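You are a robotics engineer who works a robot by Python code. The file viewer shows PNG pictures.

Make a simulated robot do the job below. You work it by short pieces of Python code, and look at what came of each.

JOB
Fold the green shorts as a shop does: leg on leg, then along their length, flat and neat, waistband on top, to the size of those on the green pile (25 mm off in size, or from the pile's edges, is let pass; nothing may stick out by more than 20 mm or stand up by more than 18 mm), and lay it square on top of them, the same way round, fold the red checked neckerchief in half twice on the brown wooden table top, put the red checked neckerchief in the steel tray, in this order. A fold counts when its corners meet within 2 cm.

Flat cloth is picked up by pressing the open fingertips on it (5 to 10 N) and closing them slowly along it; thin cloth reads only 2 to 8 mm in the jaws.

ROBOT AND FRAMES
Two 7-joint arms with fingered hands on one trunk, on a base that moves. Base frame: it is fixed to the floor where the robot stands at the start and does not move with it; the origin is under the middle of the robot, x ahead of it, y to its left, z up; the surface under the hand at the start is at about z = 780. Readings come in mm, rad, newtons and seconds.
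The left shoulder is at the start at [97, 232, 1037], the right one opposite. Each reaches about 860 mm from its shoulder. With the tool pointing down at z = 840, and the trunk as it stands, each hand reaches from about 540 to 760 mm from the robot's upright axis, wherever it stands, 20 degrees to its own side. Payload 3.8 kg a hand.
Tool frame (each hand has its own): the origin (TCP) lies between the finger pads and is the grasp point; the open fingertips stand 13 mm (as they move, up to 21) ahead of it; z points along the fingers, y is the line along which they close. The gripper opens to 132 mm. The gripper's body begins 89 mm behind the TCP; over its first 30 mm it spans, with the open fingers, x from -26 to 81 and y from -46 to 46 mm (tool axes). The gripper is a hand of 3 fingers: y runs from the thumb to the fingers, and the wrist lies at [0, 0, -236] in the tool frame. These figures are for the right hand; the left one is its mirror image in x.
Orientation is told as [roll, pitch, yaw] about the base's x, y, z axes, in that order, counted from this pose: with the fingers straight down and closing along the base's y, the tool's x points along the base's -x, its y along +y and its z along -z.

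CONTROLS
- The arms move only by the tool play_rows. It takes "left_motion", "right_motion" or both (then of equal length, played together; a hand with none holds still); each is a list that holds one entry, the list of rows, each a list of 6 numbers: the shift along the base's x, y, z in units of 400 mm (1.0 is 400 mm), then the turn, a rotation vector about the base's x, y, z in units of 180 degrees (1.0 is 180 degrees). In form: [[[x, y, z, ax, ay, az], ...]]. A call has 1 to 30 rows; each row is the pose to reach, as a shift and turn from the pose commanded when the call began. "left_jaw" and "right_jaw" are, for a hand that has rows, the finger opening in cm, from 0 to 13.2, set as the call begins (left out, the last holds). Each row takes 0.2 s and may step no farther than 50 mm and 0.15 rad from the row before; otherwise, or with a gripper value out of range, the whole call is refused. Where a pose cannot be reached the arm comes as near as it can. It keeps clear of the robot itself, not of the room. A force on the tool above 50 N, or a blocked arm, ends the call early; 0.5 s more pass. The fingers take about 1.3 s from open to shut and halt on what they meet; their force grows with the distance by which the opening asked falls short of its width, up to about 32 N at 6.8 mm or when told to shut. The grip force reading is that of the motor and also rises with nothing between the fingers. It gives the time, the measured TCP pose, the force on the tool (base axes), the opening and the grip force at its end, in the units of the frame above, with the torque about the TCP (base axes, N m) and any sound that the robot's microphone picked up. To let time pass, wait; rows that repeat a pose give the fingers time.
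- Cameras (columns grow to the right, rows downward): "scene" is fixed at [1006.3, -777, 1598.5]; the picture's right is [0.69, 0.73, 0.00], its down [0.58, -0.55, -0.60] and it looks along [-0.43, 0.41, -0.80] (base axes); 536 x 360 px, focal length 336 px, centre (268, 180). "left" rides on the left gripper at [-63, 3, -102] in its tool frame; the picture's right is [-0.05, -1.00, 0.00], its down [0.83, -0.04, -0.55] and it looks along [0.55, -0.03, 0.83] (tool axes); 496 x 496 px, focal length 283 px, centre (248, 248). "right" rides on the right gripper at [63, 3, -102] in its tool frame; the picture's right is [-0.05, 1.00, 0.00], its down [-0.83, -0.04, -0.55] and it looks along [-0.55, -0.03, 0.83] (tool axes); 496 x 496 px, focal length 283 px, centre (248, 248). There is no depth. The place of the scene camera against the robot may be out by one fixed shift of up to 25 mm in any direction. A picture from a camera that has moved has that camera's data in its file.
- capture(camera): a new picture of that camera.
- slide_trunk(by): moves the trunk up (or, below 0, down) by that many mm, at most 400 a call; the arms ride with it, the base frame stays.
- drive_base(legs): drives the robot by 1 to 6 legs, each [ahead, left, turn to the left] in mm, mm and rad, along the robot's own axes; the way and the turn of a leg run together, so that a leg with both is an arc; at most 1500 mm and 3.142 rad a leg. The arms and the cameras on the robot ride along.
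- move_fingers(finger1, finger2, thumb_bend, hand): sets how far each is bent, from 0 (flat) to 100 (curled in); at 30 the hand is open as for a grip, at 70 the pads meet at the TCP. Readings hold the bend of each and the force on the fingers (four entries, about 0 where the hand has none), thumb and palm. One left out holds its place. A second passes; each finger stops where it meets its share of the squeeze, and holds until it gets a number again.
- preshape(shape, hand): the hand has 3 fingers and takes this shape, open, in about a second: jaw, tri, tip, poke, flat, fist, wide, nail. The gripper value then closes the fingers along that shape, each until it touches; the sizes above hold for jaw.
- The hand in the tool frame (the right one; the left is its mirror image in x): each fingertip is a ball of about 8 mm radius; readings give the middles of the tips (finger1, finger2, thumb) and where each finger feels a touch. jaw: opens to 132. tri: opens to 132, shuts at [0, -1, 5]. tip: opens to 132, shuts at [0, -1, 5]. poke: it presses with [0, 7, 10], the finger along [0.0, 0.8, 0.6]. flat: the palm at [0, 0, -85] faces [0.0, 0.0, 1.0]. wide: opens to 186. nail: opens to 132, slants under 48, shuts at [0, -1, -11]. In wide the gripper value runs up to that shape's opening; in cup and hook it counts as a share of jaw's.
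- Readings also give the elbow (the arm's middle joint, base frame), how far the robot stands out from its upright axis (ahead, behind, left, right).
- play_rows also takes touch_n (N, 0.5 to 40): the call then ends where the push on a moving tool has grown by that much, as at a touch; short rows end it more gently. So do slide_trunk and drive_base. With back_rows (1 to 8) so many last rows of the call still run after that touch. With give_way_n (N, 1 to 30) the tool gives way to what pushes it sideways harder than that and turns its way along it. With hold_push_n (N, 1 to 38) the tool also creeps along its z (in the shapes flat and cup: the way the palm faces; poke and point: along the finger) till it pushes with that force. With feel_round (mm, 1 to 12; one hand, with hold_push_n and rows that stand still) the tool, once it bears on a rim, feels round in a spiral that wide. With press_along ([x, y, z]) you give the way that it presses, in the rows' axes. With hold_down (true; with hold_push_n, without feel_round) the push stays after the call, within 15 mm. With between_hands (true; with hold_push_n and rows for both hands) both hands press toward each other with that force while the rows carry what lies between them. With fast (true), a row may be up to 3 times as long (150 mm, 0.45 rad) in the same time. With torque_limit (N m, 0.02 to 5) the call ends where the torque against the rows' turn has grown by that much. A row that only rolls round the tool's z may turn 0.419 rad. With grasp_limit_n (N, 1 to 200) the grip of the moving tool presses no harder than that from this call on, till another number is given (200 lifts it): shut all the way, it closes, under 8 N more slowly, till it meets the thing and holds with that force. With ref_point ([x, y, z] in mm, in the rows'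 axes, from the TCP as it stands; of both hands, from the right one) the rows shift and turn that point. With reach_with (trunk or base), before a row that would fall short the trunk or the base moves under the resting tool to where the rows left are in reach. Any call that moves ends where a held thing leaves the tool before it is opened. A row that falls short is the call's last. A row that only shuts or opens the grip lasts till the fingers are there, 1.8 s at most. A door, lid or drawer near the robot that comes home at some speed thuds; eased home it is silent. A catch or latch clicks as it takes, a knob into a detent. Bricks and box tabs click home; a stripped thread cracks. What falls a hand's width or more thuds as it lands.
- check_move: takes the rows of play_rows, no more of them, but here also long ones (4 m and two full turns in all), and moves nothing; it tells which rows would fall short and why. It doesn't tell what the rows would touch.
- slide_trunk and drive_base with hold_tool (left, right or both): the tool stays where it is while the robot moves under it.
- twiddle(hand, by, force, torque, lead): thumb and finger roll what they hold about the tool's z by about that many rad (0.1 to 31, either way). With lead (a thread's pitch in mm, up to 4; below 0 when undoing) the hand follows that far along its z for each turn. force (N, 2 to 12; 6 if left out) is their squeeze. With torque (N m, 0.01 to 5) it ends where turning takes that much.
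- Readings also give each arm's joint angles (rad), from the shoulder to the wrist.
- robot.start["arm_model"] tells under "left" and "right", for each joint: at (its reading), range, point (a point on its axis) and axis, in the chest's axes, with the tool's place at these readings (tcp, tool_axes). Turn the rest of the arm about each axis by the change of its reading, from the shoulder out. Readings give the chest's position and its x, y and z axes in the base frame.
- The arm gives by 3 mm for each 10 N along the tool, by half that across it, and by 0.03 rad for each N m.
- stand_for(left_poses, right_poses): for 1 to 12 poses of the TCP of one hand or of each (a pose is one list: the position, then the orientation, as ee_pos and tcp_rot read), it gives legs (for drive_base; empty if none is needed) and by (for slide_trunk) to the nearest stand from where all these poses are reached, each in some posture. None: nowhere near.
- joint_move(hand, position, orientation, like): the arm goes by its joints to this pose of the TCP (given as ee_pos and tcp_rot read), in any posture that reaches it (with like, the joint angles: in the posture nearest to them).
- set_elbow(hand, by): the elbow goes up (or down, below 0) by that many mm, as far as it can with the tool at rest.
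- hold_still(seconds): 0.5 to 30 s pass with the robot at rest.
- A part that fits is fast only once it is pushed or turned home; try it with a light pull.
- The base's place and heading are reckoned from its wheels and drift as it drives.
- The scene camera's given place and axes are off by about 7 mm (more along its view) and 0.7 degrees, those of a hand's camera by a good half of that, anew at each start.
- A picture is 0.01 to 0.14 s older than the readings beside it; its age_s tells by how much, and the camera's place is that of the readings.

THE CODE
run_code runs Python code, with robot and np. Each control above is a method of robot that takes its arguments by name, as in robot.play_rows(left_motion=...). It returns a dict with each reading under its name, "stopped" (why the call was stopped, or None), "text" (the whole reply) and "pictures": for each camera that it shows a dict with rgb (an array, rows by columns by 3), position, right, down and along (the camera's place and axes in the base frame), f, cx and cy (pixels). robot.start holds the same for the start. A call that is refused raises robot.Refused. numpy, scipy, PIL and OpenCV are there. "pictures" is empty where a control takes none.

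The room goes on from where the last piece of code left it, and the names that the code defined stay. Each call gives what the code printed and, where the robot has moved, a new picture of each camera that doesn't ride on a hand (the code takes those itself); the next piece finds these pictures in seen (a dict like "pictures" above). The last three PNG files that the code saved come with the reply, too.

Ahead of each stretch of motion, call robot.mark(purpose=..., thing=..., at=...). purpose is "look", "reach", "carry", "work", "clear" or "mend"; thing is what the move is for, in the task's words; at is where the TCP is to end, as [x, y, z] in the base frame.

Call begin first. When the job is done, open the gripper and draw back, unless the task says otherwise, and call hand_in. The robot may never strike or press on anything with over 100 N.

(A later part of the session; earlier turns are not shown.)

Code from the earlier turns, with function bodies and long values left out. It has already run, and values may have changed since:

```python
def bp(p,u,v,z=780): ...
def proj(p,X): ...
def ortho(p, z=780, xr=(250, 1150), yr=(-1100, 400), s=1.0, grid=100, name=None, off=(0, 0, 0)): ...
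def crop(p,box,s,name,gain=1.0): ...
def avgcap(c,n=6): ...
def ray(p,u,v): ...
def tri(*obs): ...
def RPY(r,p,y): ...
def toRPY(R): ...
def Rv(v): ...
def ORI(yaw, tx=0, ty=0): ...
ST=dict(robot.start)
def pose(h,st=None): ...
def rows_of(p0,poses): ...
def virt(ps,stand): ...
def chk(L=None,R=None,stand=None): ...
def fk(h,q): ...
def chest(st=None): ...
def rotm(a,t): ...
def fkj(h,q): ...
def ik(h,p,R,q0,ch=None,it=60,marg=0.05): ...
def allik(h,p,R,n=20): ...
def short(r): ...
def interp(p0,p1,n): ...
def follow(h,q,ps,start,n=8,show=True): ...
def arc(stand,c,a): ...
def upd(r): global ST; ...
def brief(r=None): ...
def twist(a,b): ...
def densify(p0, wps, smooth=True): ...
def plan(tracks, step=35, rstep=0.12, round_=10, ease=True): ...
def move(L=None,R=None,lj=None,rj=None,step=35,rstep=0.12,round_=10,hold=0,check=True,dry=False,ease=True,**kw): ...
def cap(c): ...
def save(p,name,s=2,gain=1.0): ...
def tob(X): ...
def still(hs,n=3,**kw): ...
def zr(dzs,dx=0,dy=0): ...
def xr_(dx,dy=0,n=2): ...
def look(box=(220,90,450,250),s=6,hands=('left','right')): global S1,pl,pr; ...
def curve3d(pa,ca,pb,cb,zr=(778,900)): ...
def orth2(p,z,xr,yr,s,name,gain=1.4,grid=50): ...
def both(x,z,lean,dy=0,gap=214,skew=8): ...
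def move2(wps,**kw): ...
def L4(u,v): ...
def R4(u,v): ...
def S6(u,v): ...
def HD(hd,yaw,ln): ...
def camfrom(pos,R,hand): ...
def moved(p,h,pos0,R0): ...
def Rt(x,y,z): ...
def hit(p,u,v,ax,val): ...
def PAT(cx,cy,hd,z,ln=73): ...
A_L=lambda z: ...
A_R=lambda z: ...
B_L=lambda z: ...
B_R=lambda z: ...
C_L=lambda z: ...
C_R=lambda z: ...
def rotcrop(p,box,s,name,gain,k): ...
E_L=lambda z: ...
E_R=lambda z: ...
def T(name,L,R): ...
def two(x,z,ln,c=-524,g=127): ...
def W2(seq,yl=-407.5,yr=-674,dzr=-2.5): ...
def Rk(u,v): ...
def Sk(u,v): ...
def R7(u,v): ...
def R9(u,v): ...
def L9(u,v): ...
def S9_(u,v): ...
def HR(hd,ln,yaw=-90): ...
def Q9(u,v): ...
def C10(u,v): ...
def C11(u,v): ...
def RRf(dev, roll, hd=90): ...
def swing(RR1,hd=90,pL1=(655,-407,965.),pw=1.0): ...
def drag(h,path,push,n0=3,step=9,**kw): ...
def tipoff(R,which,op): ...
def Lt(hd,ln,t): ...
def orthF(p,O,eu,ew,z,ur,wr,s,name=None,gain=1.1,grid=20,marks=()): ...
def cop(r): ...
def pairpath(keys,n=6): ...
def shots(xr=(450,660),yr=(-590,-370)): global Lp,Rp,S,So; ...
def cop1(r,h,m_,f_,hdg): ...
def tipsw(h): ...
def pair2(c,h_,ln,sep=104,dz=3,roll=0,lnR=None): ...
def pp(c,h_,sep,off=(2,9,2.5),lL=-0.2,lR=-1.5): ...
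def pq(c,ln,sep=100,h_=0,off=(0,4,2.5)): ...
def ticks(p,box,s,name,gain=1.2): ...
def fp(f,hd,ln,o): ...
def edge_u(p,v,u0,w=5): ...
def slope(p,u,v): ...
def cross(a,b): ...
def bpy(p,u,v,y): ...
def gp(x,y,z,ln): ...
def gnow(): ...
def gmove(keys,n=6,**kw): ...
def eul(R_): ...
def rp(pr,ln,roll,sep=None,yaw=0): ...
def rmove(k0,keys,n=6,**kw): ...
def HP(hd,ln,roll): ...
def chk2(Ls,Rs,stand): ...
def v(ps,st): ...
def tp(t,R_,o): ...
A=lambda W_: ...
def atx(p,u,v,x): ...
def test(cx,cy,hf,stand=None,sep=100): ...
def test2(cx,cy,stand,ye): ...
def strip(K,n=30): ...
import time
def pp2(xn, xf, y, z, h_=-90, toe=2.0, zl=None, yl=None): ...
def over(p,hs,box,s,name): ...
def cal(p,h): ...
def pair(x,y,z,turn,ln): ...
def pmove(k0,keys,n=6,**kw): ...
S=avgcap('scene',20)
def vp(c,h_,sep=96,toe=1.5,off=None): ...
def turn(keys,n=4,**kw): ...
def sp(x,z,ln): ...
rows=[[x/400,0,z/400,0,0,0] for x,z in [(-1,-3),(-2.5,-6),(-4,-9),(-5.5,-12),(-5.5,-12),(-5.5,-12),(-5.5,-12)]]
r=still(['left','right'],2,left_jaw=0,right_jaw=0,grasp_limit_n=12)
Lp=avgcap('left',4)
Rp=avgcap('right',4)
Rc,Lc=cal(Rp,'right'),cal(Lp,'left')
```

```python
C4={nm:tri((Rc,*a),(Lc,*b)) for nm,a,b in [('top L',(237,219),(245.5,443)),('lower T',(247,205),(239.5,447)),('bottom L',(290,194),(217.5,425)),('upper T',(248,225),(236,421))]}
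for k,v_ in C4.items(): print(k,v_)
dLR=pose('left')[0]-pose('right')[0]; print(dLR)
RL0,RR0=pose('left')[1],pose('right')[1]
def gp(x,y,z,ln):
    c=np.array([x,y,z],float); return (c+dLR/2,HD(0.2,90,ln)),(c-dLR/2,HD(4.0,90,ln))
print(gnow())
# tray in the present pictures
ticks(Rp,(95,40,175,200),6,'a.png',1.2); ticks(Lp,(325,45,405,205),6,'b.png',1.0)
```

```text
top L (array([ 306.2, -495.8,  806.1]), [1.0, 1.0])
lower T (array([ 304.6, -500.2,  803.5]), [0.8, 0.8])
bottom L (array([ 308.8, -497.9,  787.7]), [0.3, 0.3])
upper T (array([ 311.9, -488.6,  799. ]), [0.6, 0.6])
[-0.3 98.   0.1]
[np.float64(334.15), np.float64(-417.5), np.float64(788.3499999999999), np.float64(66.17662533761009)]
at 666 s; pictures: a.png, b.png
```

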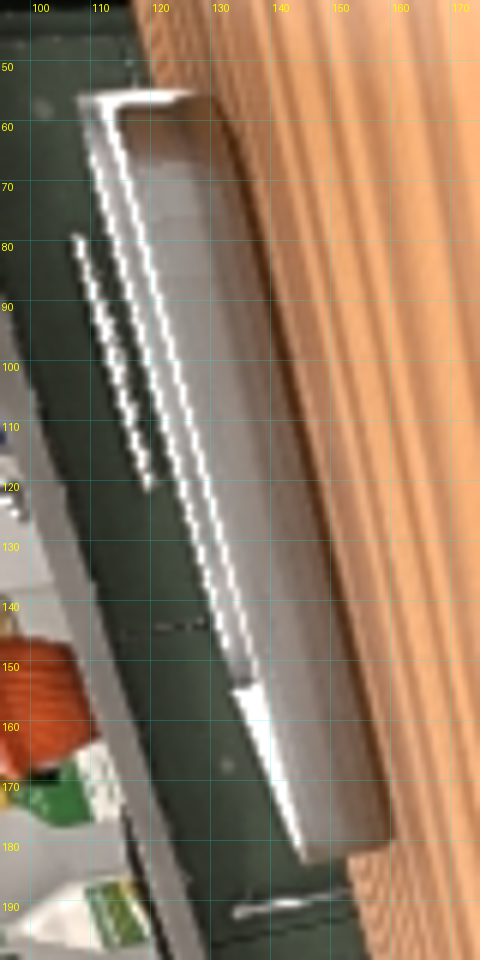

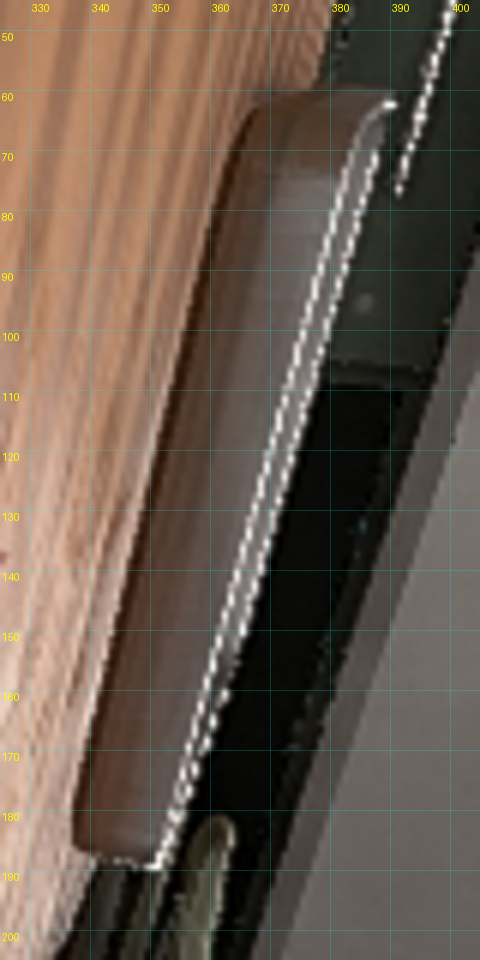

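```python
robot.mark(purpose='carry',thing='red checked neckerchief',at=[850,-414,958])
r=gmove([(338,-417.5,820,63),(368,-417,875,58),(430,-417,925,54),(520,-416,950,52),(600,-415,958,52)],step=22,lj=0,rj=0,grasp_limit_n=12)
if r:
    shots(xr=(500,720),yr=(-530,-320)); crop(S,(190,110,330,250),7,'s.png',1.1)
```

```text
stopped: None | t 670.3 []
left [599.4, -366.9, 957.6] [-52.3   0.3  90.2] F [0.3, -0.1, -0.2] open 0.0 gf 12.3 ff [0.1, 0.0, 0.0, 0.1, 0.0, 0.1] q [ 2.52  0.8  -1.89  1.51 -2.03  0.97  1.49]
right [600.3, -463.8, 958.0] [-52.1  -0.3  93.9] F [-0.2, 0.1, 0.1] open 0.0 gf 12.5 ff [0.0, 0.0, 0.0, 0.0, 0.0, 0.0] q [ 2.53  0.85 -1.9   1.55 -2.03  0.94  1.48]
base [-136.5, -428.3, 0.024] chest [-83.6, -426.9, 1025.9]
at 672 s; pictures: scene, r.png, l.png, s.png
```

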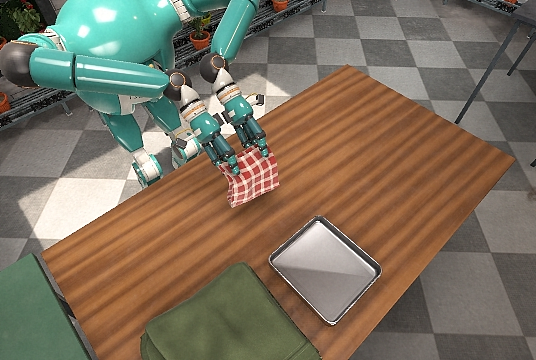

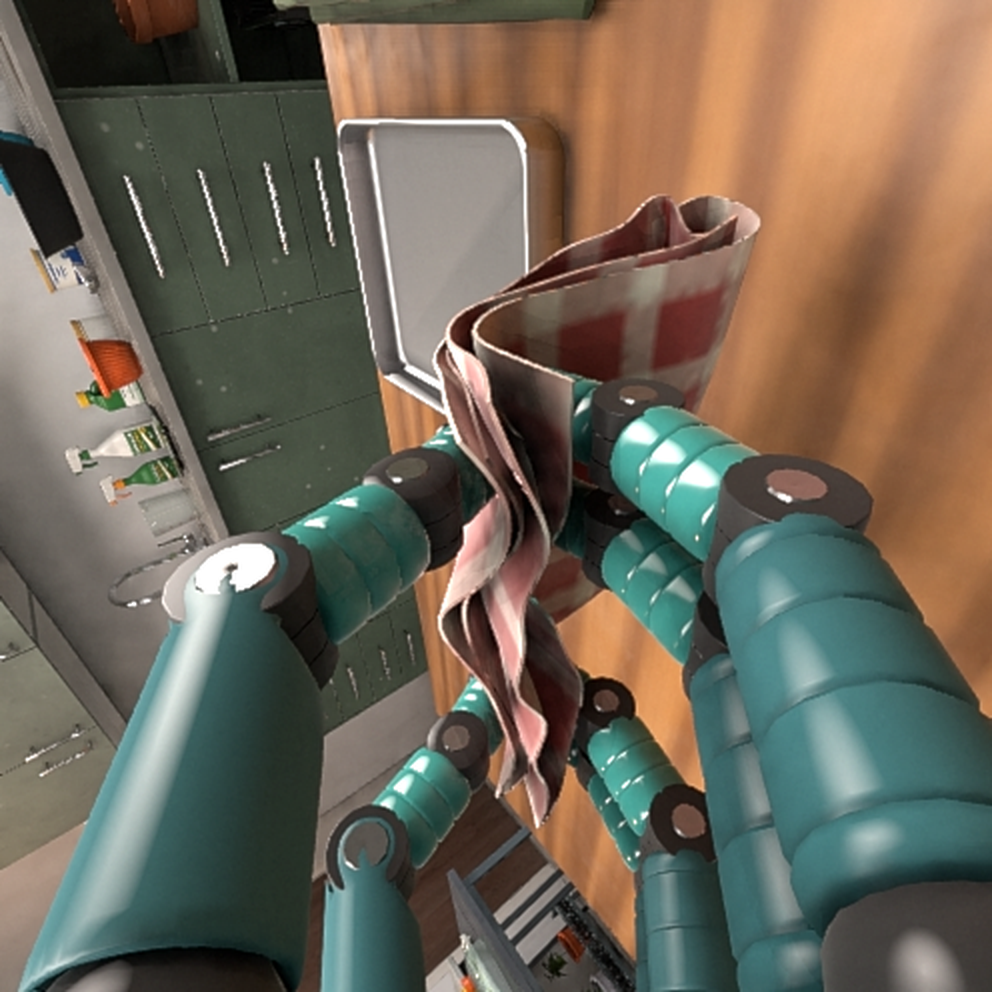

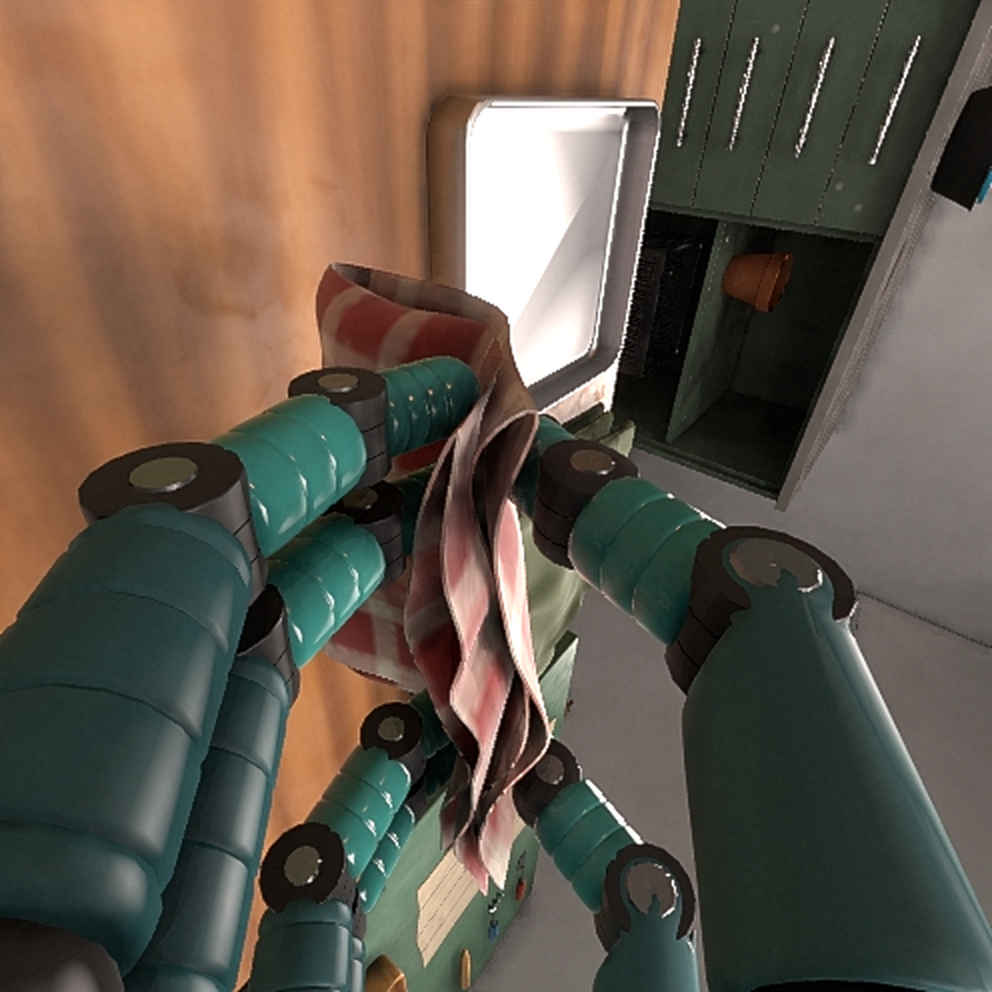

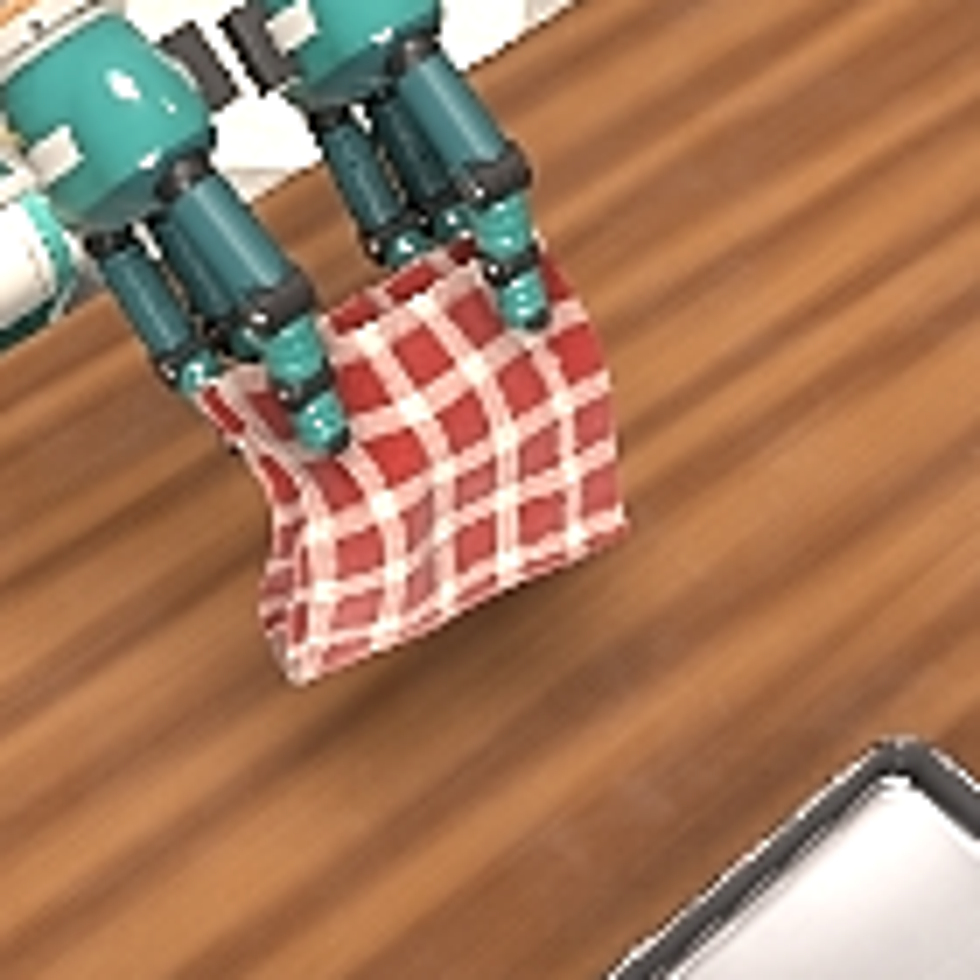

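```python
r=upd(robot.drive_base(legs=[[243,-5,0]])); brief(r)
shots(xr=(720,1020),yr=(-560,-270)); Rc,Lc=cal(Rp,'right'),cal(Lp,'left')
ticks(S,(250,170,400,335),6,'s.png',1.0)
```

```text
stopped: None | t 677.5 []
left [839.8, -361.9, 958.1] [-52.2   0.   90.5] F [0.5, -0.5, 0.2] open 0.0 gf 12.2 ff [0.0, 0.0, 0.0, 0.1, 0.0, 0.0] q [ 2.52  0.8  -1.89  1.5  -2.02  0.98  1.49]
right [840.5, -459.4, 957.9] [-51.8  -0.2  94.2] F [-0.2, 0.1, 0.1] open 0.0 gf 12.2 ff [0.0, 0.0, 0.0, 0.0, 0.0, 0.0] q [ 2.53  0.85 -1.9   1.54 -2.02  0.94  1.47]
base [107.0, -427.0, 0.033] chest [156.9, -425.4, 1025.9]
at 679 s; pictures: scene, r.png, l.png, s.png
```

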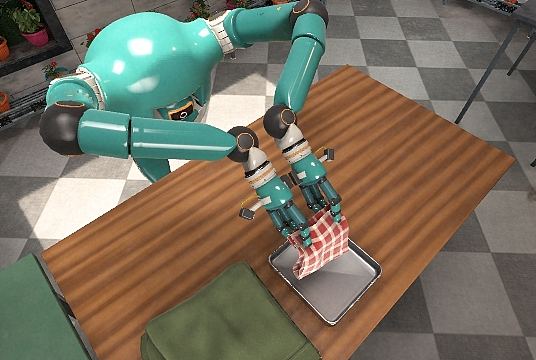

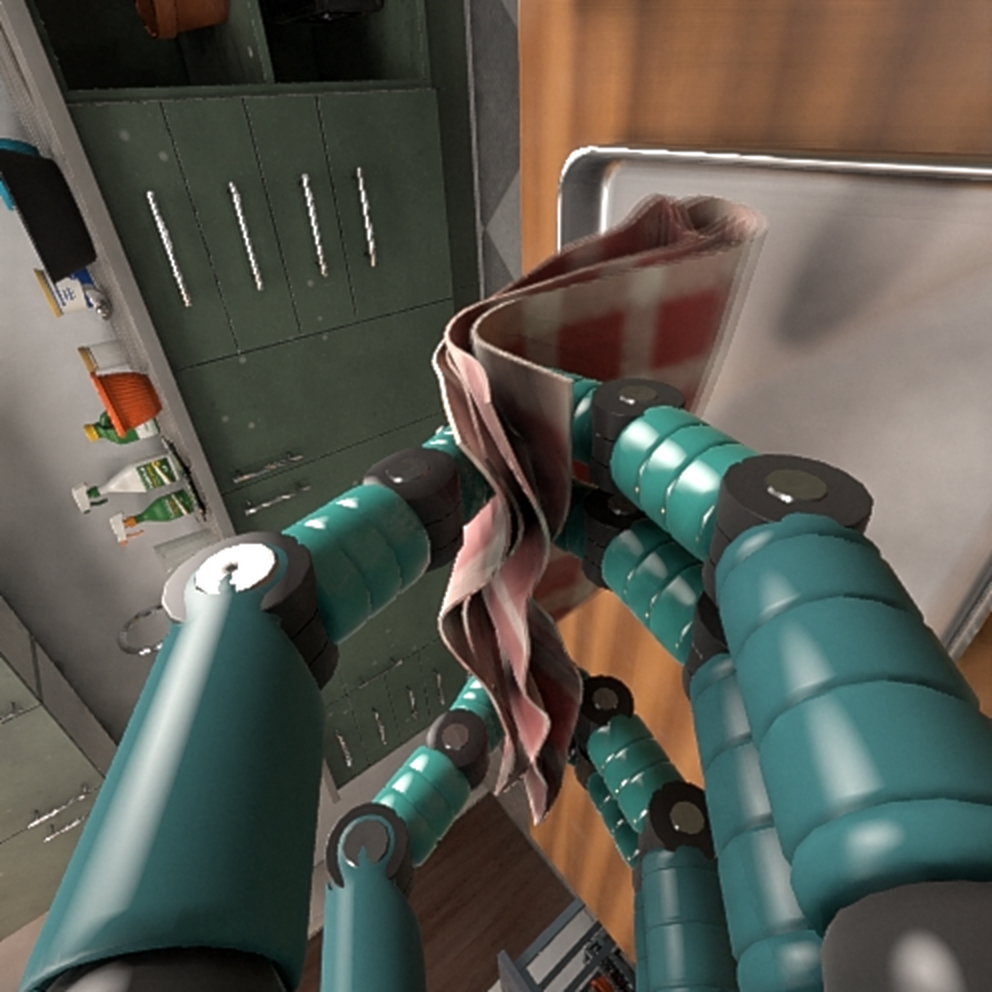

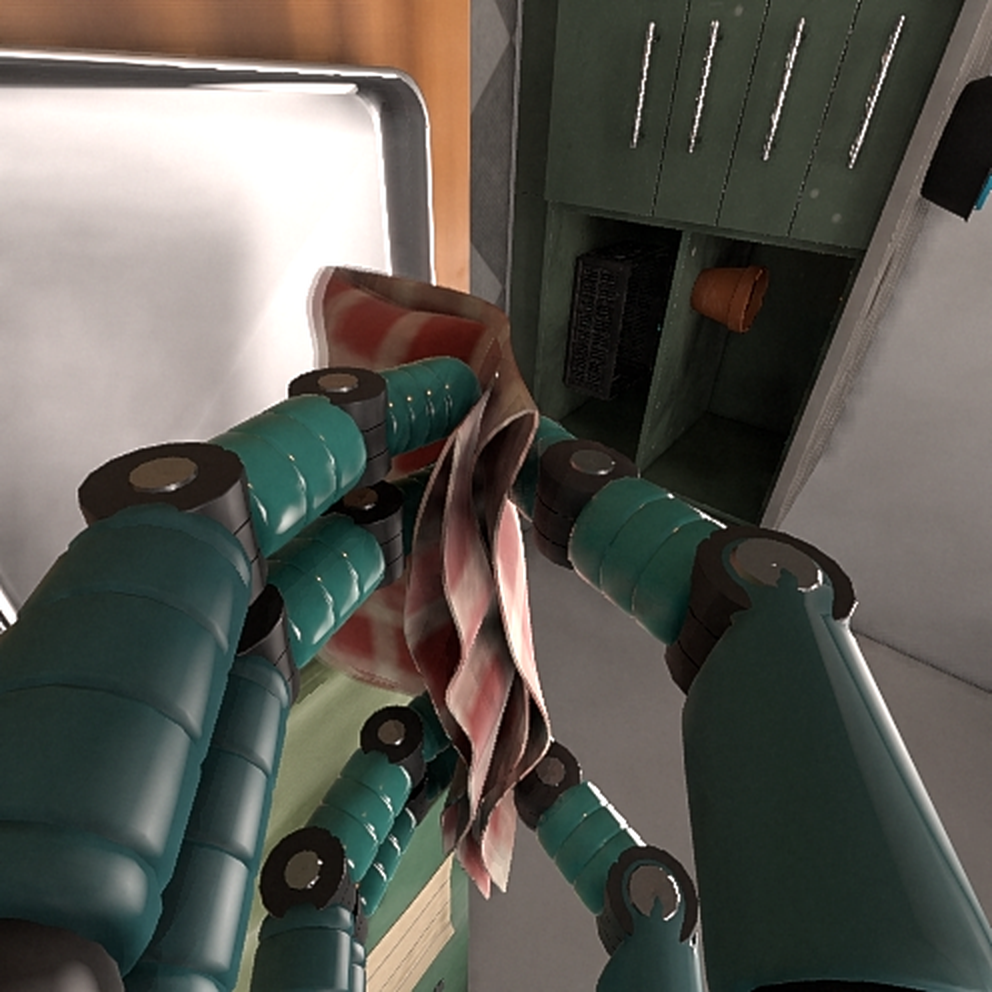

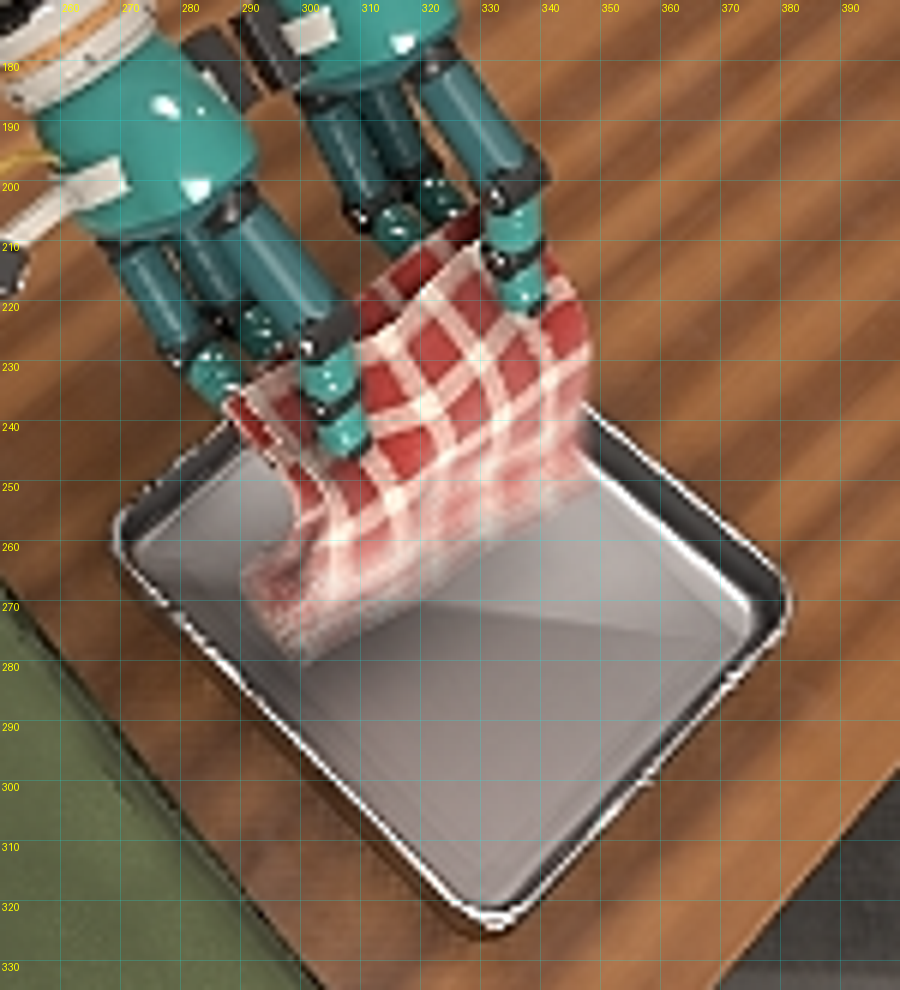

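```python
S=avgcap('scene',8);So=dict(S); So['position']=np.array(S['position'])+[18,14,0]
Lp=avgcap('left',3);Rp=avgcap('right',3);Rc,Lc=cal(Rp,'right'),cal(Lp,'left')
print('right rim',[bp(Rc,u,v_,805).round(1).tolist() for u,v_ in [(310,75),(400,80),(490,85)]],'far',[bp(Rc,u,v_,805).round(1).tolist() for u,v_ in [(280,95),(280,122)]],'near',bp(Rc,485,313,805).round(1))
print('left rim',[bp(Lc,u,v_,805).round(1).tolist() for u,v_ in [(5,26),(100,31),(190,36)]],'far',[bp(Lc,u,v_,805).round(1).tolist() for u,v_ in [(214,65),(217,135)]],'near',bp(Lc,3,305,805).round(1))
print('scene rim',[bp(So,u,v_,805).round(1).tolist() for u,v_ in [(275,271),(322,317),(341,320),(378,279),(376,262),(350,240),(274,252),(286,242)]])
print('thumbs in scene',tri((So,307.5,242.5),(Rc,*proj(Rc,tipsw('right')[2])[0])),tipsw('right')[2])
ticks(Rp,(230,60,410,220),5,'a.png',1.3); ticks(Lp,(130,100,280,220),6,'b.png',1.2); ticks(S,(270,200,370,300),8,'s.png',1.0)
```

```text
right rim [[955.9, -498.1, 805.0], [875.3, -501.3, 805.0], [823.4, -503.4, 805.0]] far [[992.5, -478.4, 805.0], [990.8, -453.8, 805.0]] near [ 766.6 -364.7  805. ]
left rim [[825.1, -300.1, 805.0], [877.5, -297.9, 805.0], [956.2, -294.7, 805.0]] far [[985.5, -314.6, 805.0], [990.6, -378.0, 805.0]] near [ 769.5 -460.4  805. ]
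scene rim [[807.4, -535.8, 805.0], [957.9, -533.5, 805.0], [991.5, -507.3, 805.0], [992.7, -368.6, 805.0], [963.6, -336.3, 805.0], [881.1, -335.6, 805.0], [769.6, -502.8, 805.0], [770.9, -460.8, 805.0]]
thumbs in scene (array([ 845.6, -475.3,  959.7]), [12.5, 12.5]) [ 848.7 -458.9  960.1]
at 680 s; pictures: a.png, b.png, s.png
```

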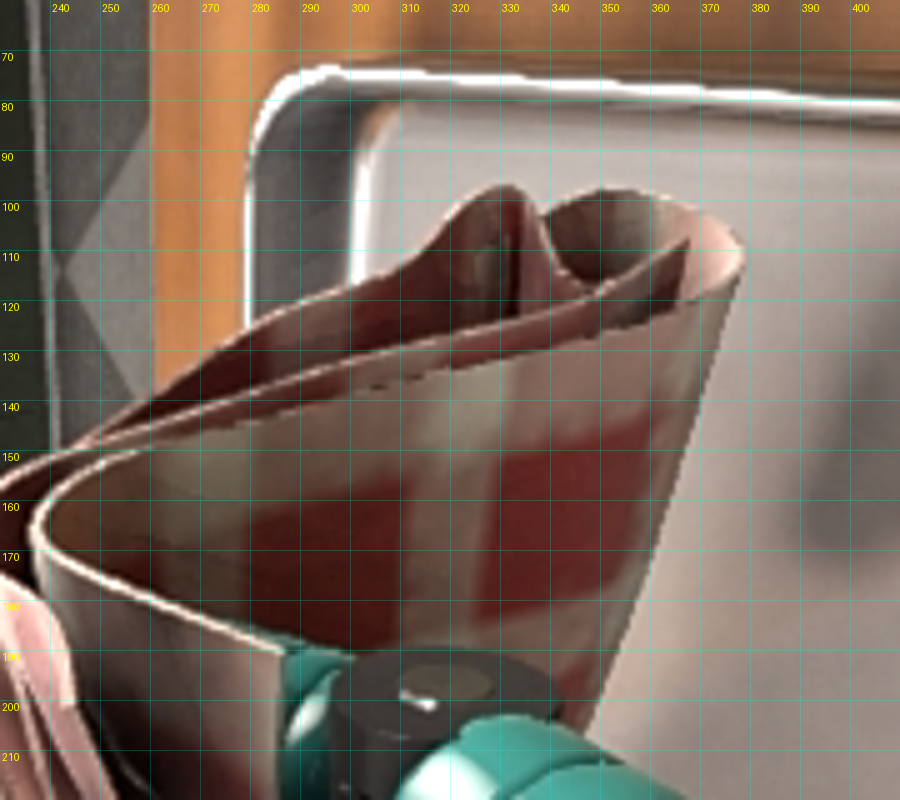

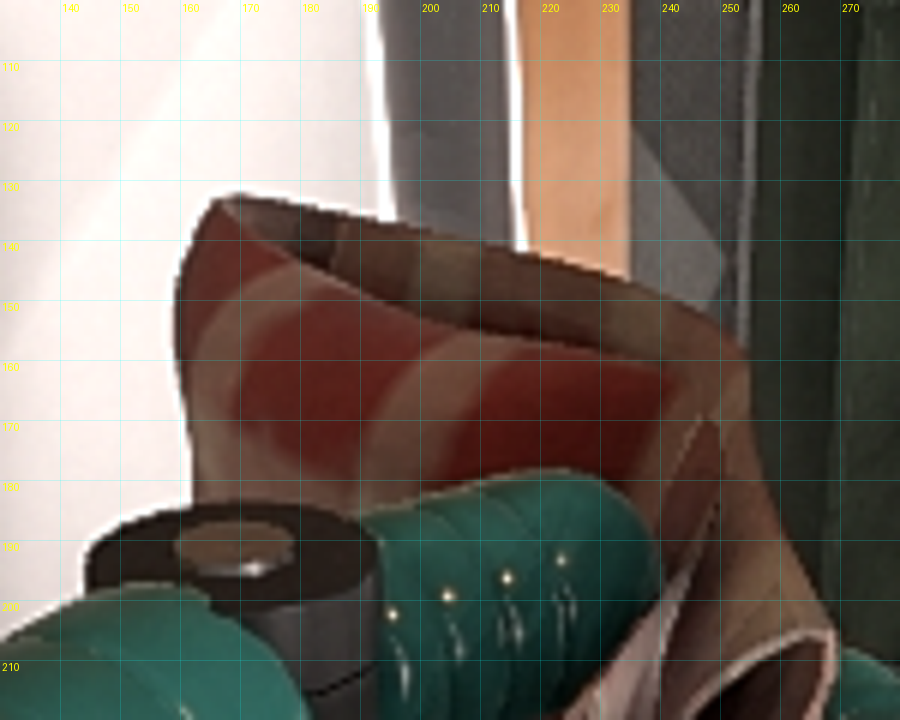

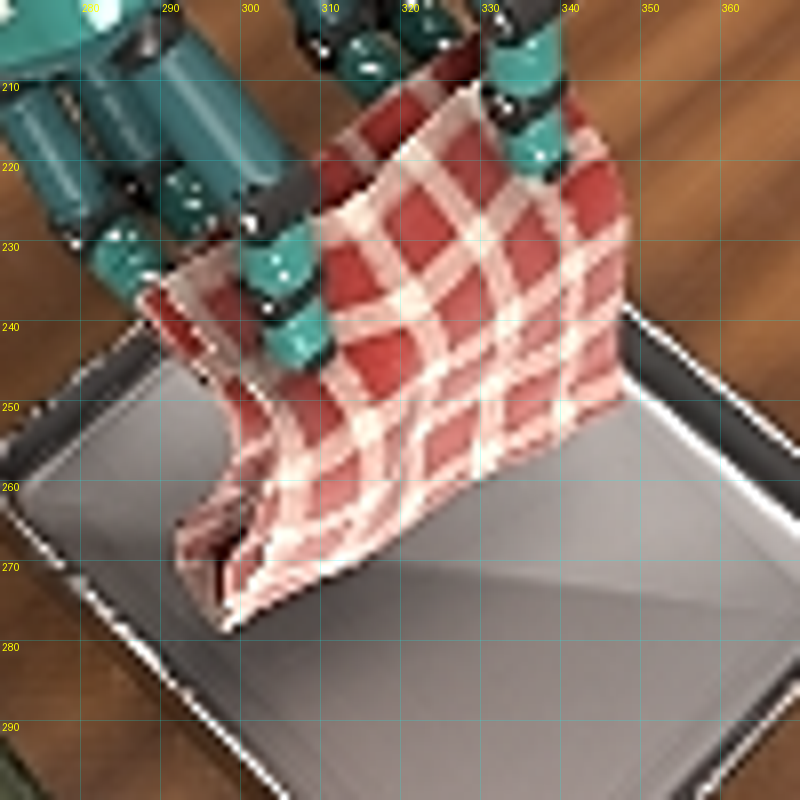

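```python
dLR=np.array([-0.7,97.5,1.6])
def gp(x,y,z,ln):
    c=np.array([x,y,z],float); return (c+dLR/2,HD(0.5,90,ln)),(c-dLR/2,HD(4.2,90,ln))
robot.mark(purpose='carry',thing='red checked neckerchief',at=[851,-392,814])
k1=[(915,-395,957,56),(974,-386.5,944,60),(976,-386.5,910,60),(954,-387.5,892,60),(923,-389,874,59),(897,-390,852,56),(872,-391,831,51),(851,-392,814,46)]
r=gmove(k1,n=5,step=14.5)
if r:
    time.sleep(0.5)
    shots(xr=(740,1020),yr=(-560,-310)); Rc,Lc=cal(Rp,'right'),cal(Lp,'left'); ticks(S,(250,200,400,335),7,'s.png',1.0)
```

```text
stopped: None | t 685.6 []
left [851.3, -342.9, 814.4] [-46.    0.1  90.5] F [0.7, -0.8, -0.1] open 0.0 gf 12.1 ff [0.1, 0.0, 0.0, 0.1, 0.1, 0.0] q [ 2.3   0.73 -1.94  1.4  -2.13  0.84  1.55]
right [851.4, -440.7, 813.2] [-45.9   0.1  94.2] F [0.0, 0.0, 0.1] open 0.0 gf 12.0 ff [0.1, 0.0, 0.0, 0.0, 0.0, 0.1] q [ 2.3   0.68 -1.94  1.38 -2.11  0.85  1.55]
base [107.3, -427.0, 0.033] chest [157.5, -425.3, 1026.5]
at 686 s; pictures: scene, r.png, l.png, s.png
```

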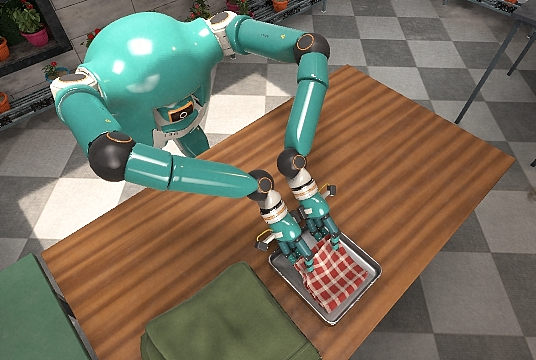

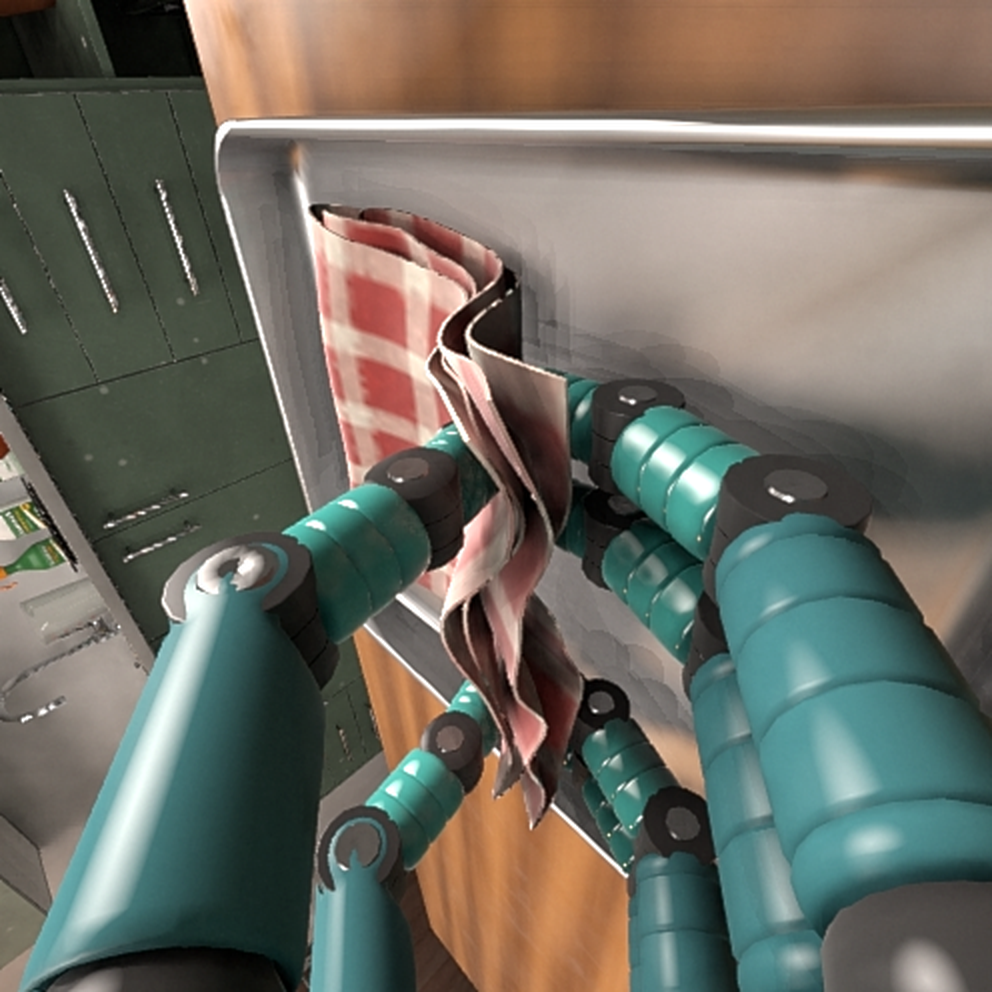

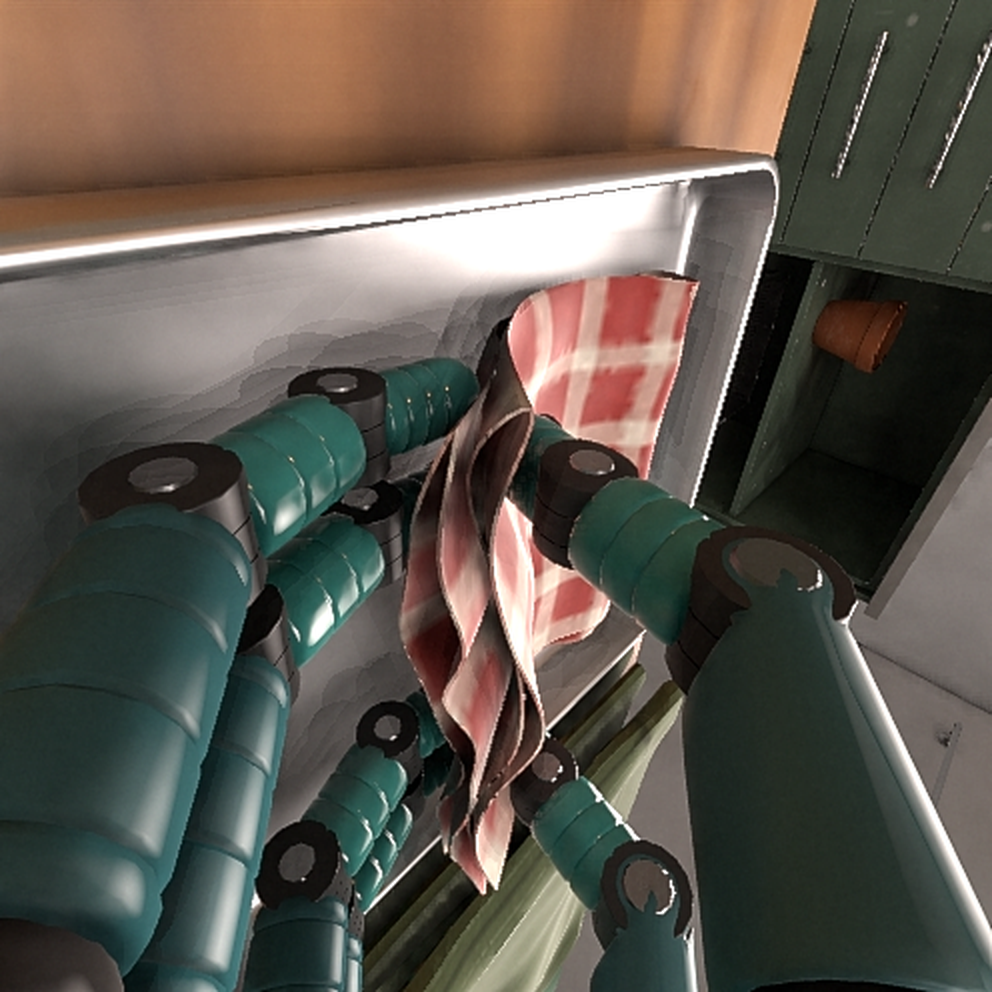

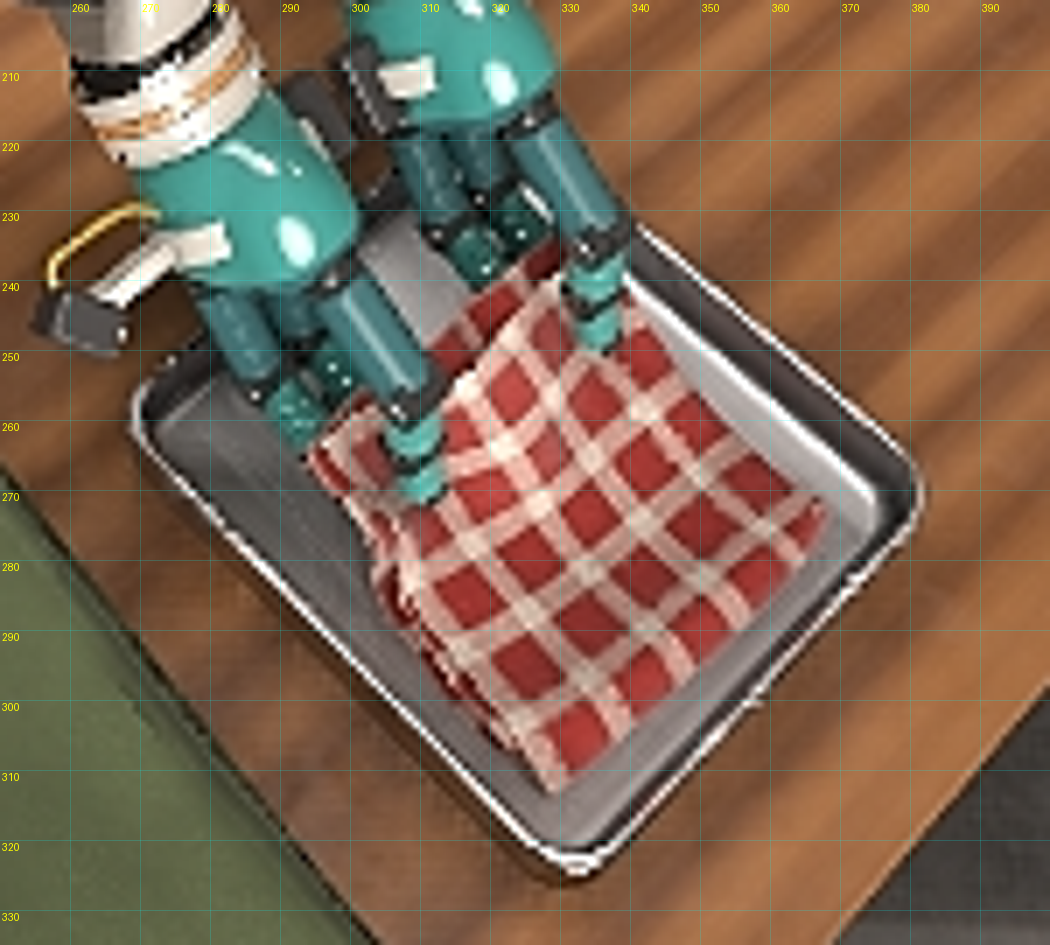

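```python
pl,Rl=pose('left');pr,Rr=pose('right')
F=[(830,793.5,39),(820,794,33),(812,798,29),(805,806,27),(801,819,26),(798,842,25),(790,885,25)]
Lw=[fp((x-0.5,pl[1]+(x-840)*0.02,z+1.5),0.5,ln,32) for x,z,ln in F]; Rw=[fp((x,pr[1]+(x-840)*0.06-0.9,z),4.2,ln,32) for x,z,ln in F]
rows=plan({'left':Lw,'right':Rw},10,0.06,3,True)
al=[[0]*6]*2+rows['left']; ar=[[0]*6]*2+rows['right']; print(len(al))
c=robot.check_move(left_motion=[al],right_motion=[ar]); print(short(c))
if 'every row' in c['text']:
    robot.mark(purpose='clear',thing='red checked neckerchief',at=[810,-393,900])
    r=upd(robot.play_rows(left_motion=[al],right_motion=[ar],left_jaw=3.2,right_jaw=3.2)); brief(r)
    time.sleep(0.5)
    shots(xr=(740,1020),yr=(-560,-310)); Rc,Lc=cal(Rp,'right'),cal(Lp,'left'); ticks(S,(250,200,400,335),7,'s.png',1.0)
```

```text
18
every row is in reach
stopped: None | t 690.3 []
left [808.6, -344.1, 901.6] [-25.   -0.2  90.5] F [1.2, -1.1, 0.2] open 32.6 gf 0.0 ff [0.0, 0.0, 0.0, 0.1, 0.0, 0.0] q [ 2.44  0.75 -1.79  1.23 -1.46  1.15  0.97]
right [810.0, -443.0, 899.7] [-25.3  -0.3  94.1] F [-0.4, -0.1, 0.4] open 32.6 gf 0.0 ff [0.0, 0.0, 0.1, 0.0, 0.1, 0.0] q [ 2.43  0.71 -1.78  1.21 -1.46  1.14  0.99]
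base [107.3, -427.0, 0.033] chest [157.2, -425.4, 1025.9]
at 690 s; pictures: scene, r.png, l.png, s.png
```

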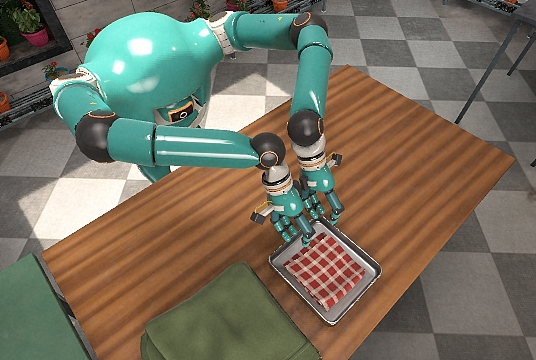

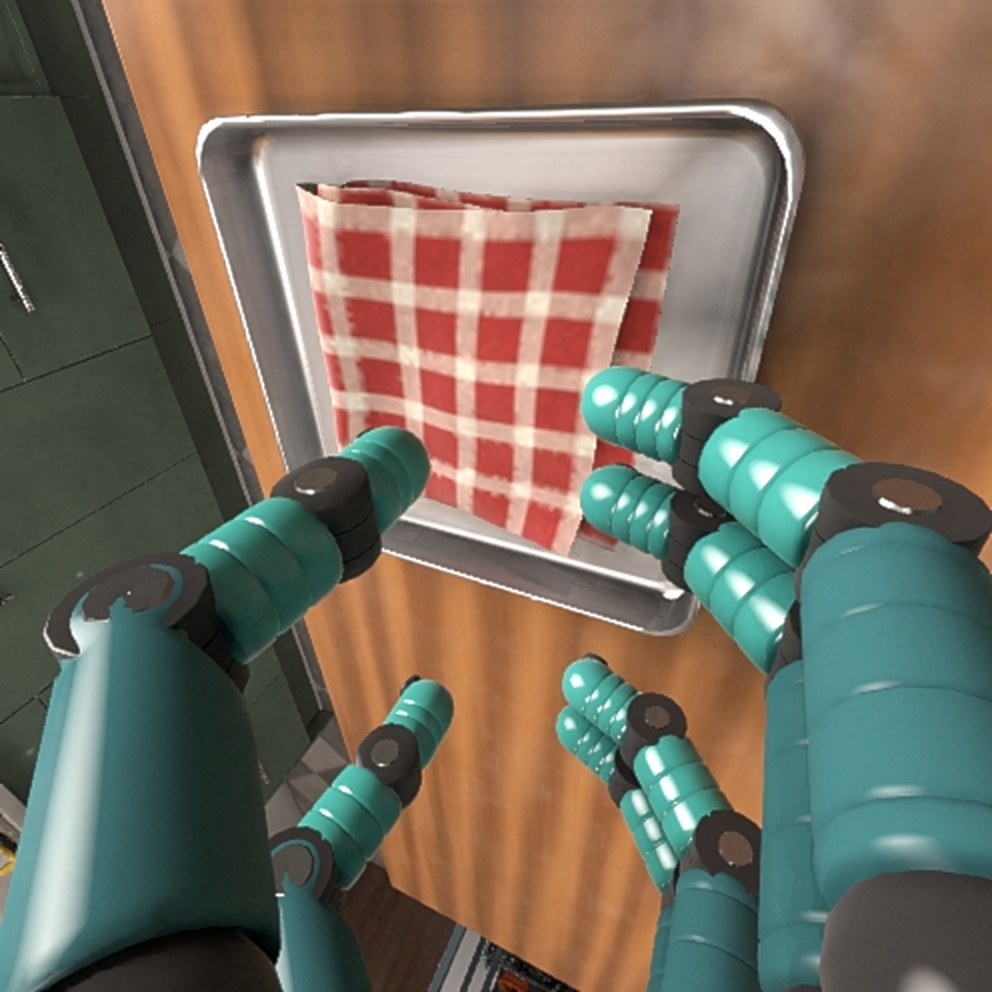

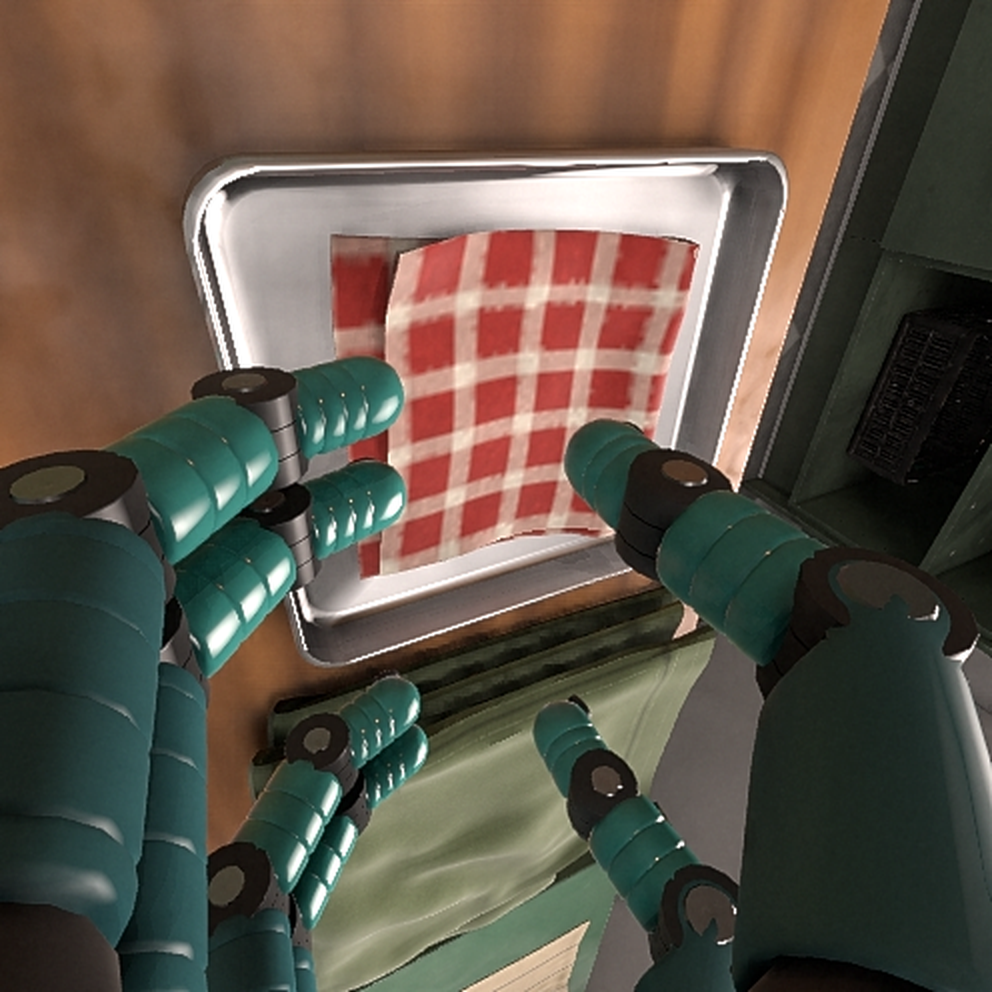

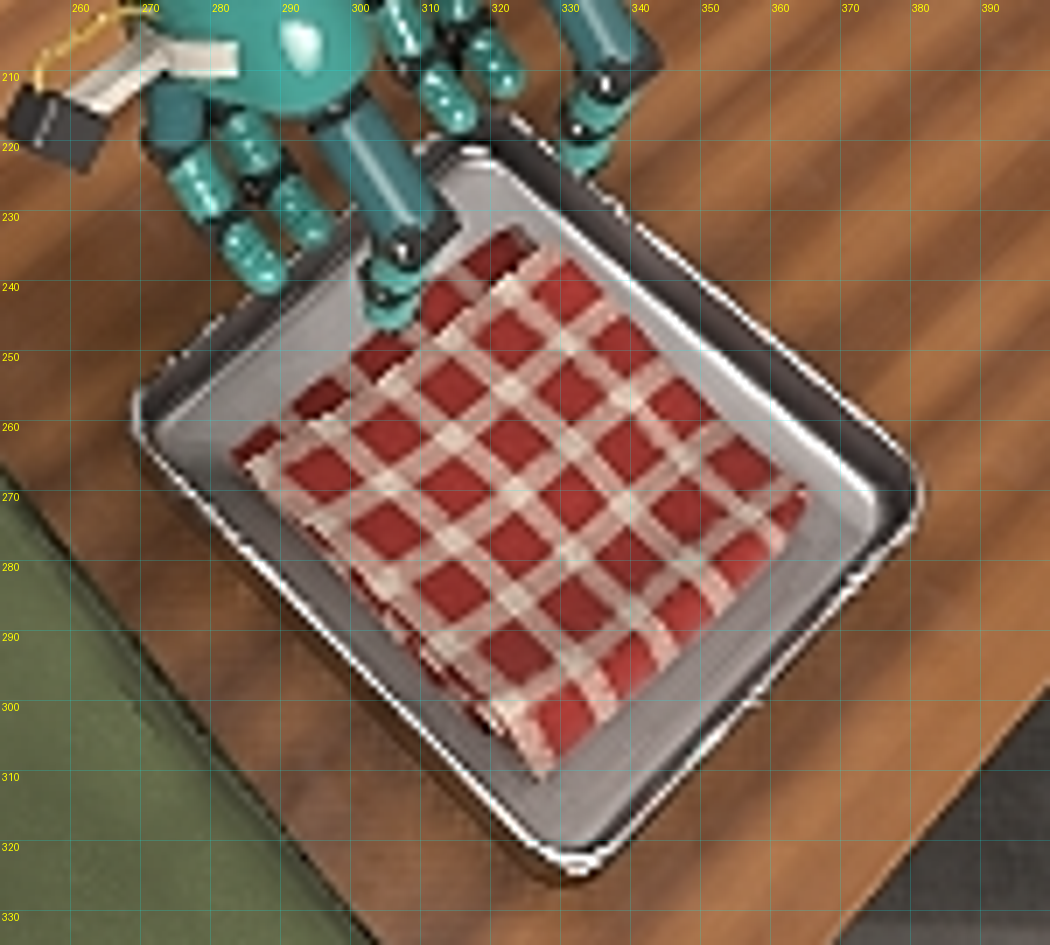

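```python
S=avgcap('scene',12);So=dict(S); So['position']=np.array(S['position'])+[18,14,0]
Lp=avgcap('left',8);Rp=avgcap('right',8);Rc,Lc=cal(Rp,'right'),cal(Lp,'left')
ticks(Rp,(240,85,355,290),6,'a.png',1.2); ticks(Lp,(150,105,265,300),6,'b.png',1.2)
```

```text
at 690 s; pictures: a.png, b.png
```

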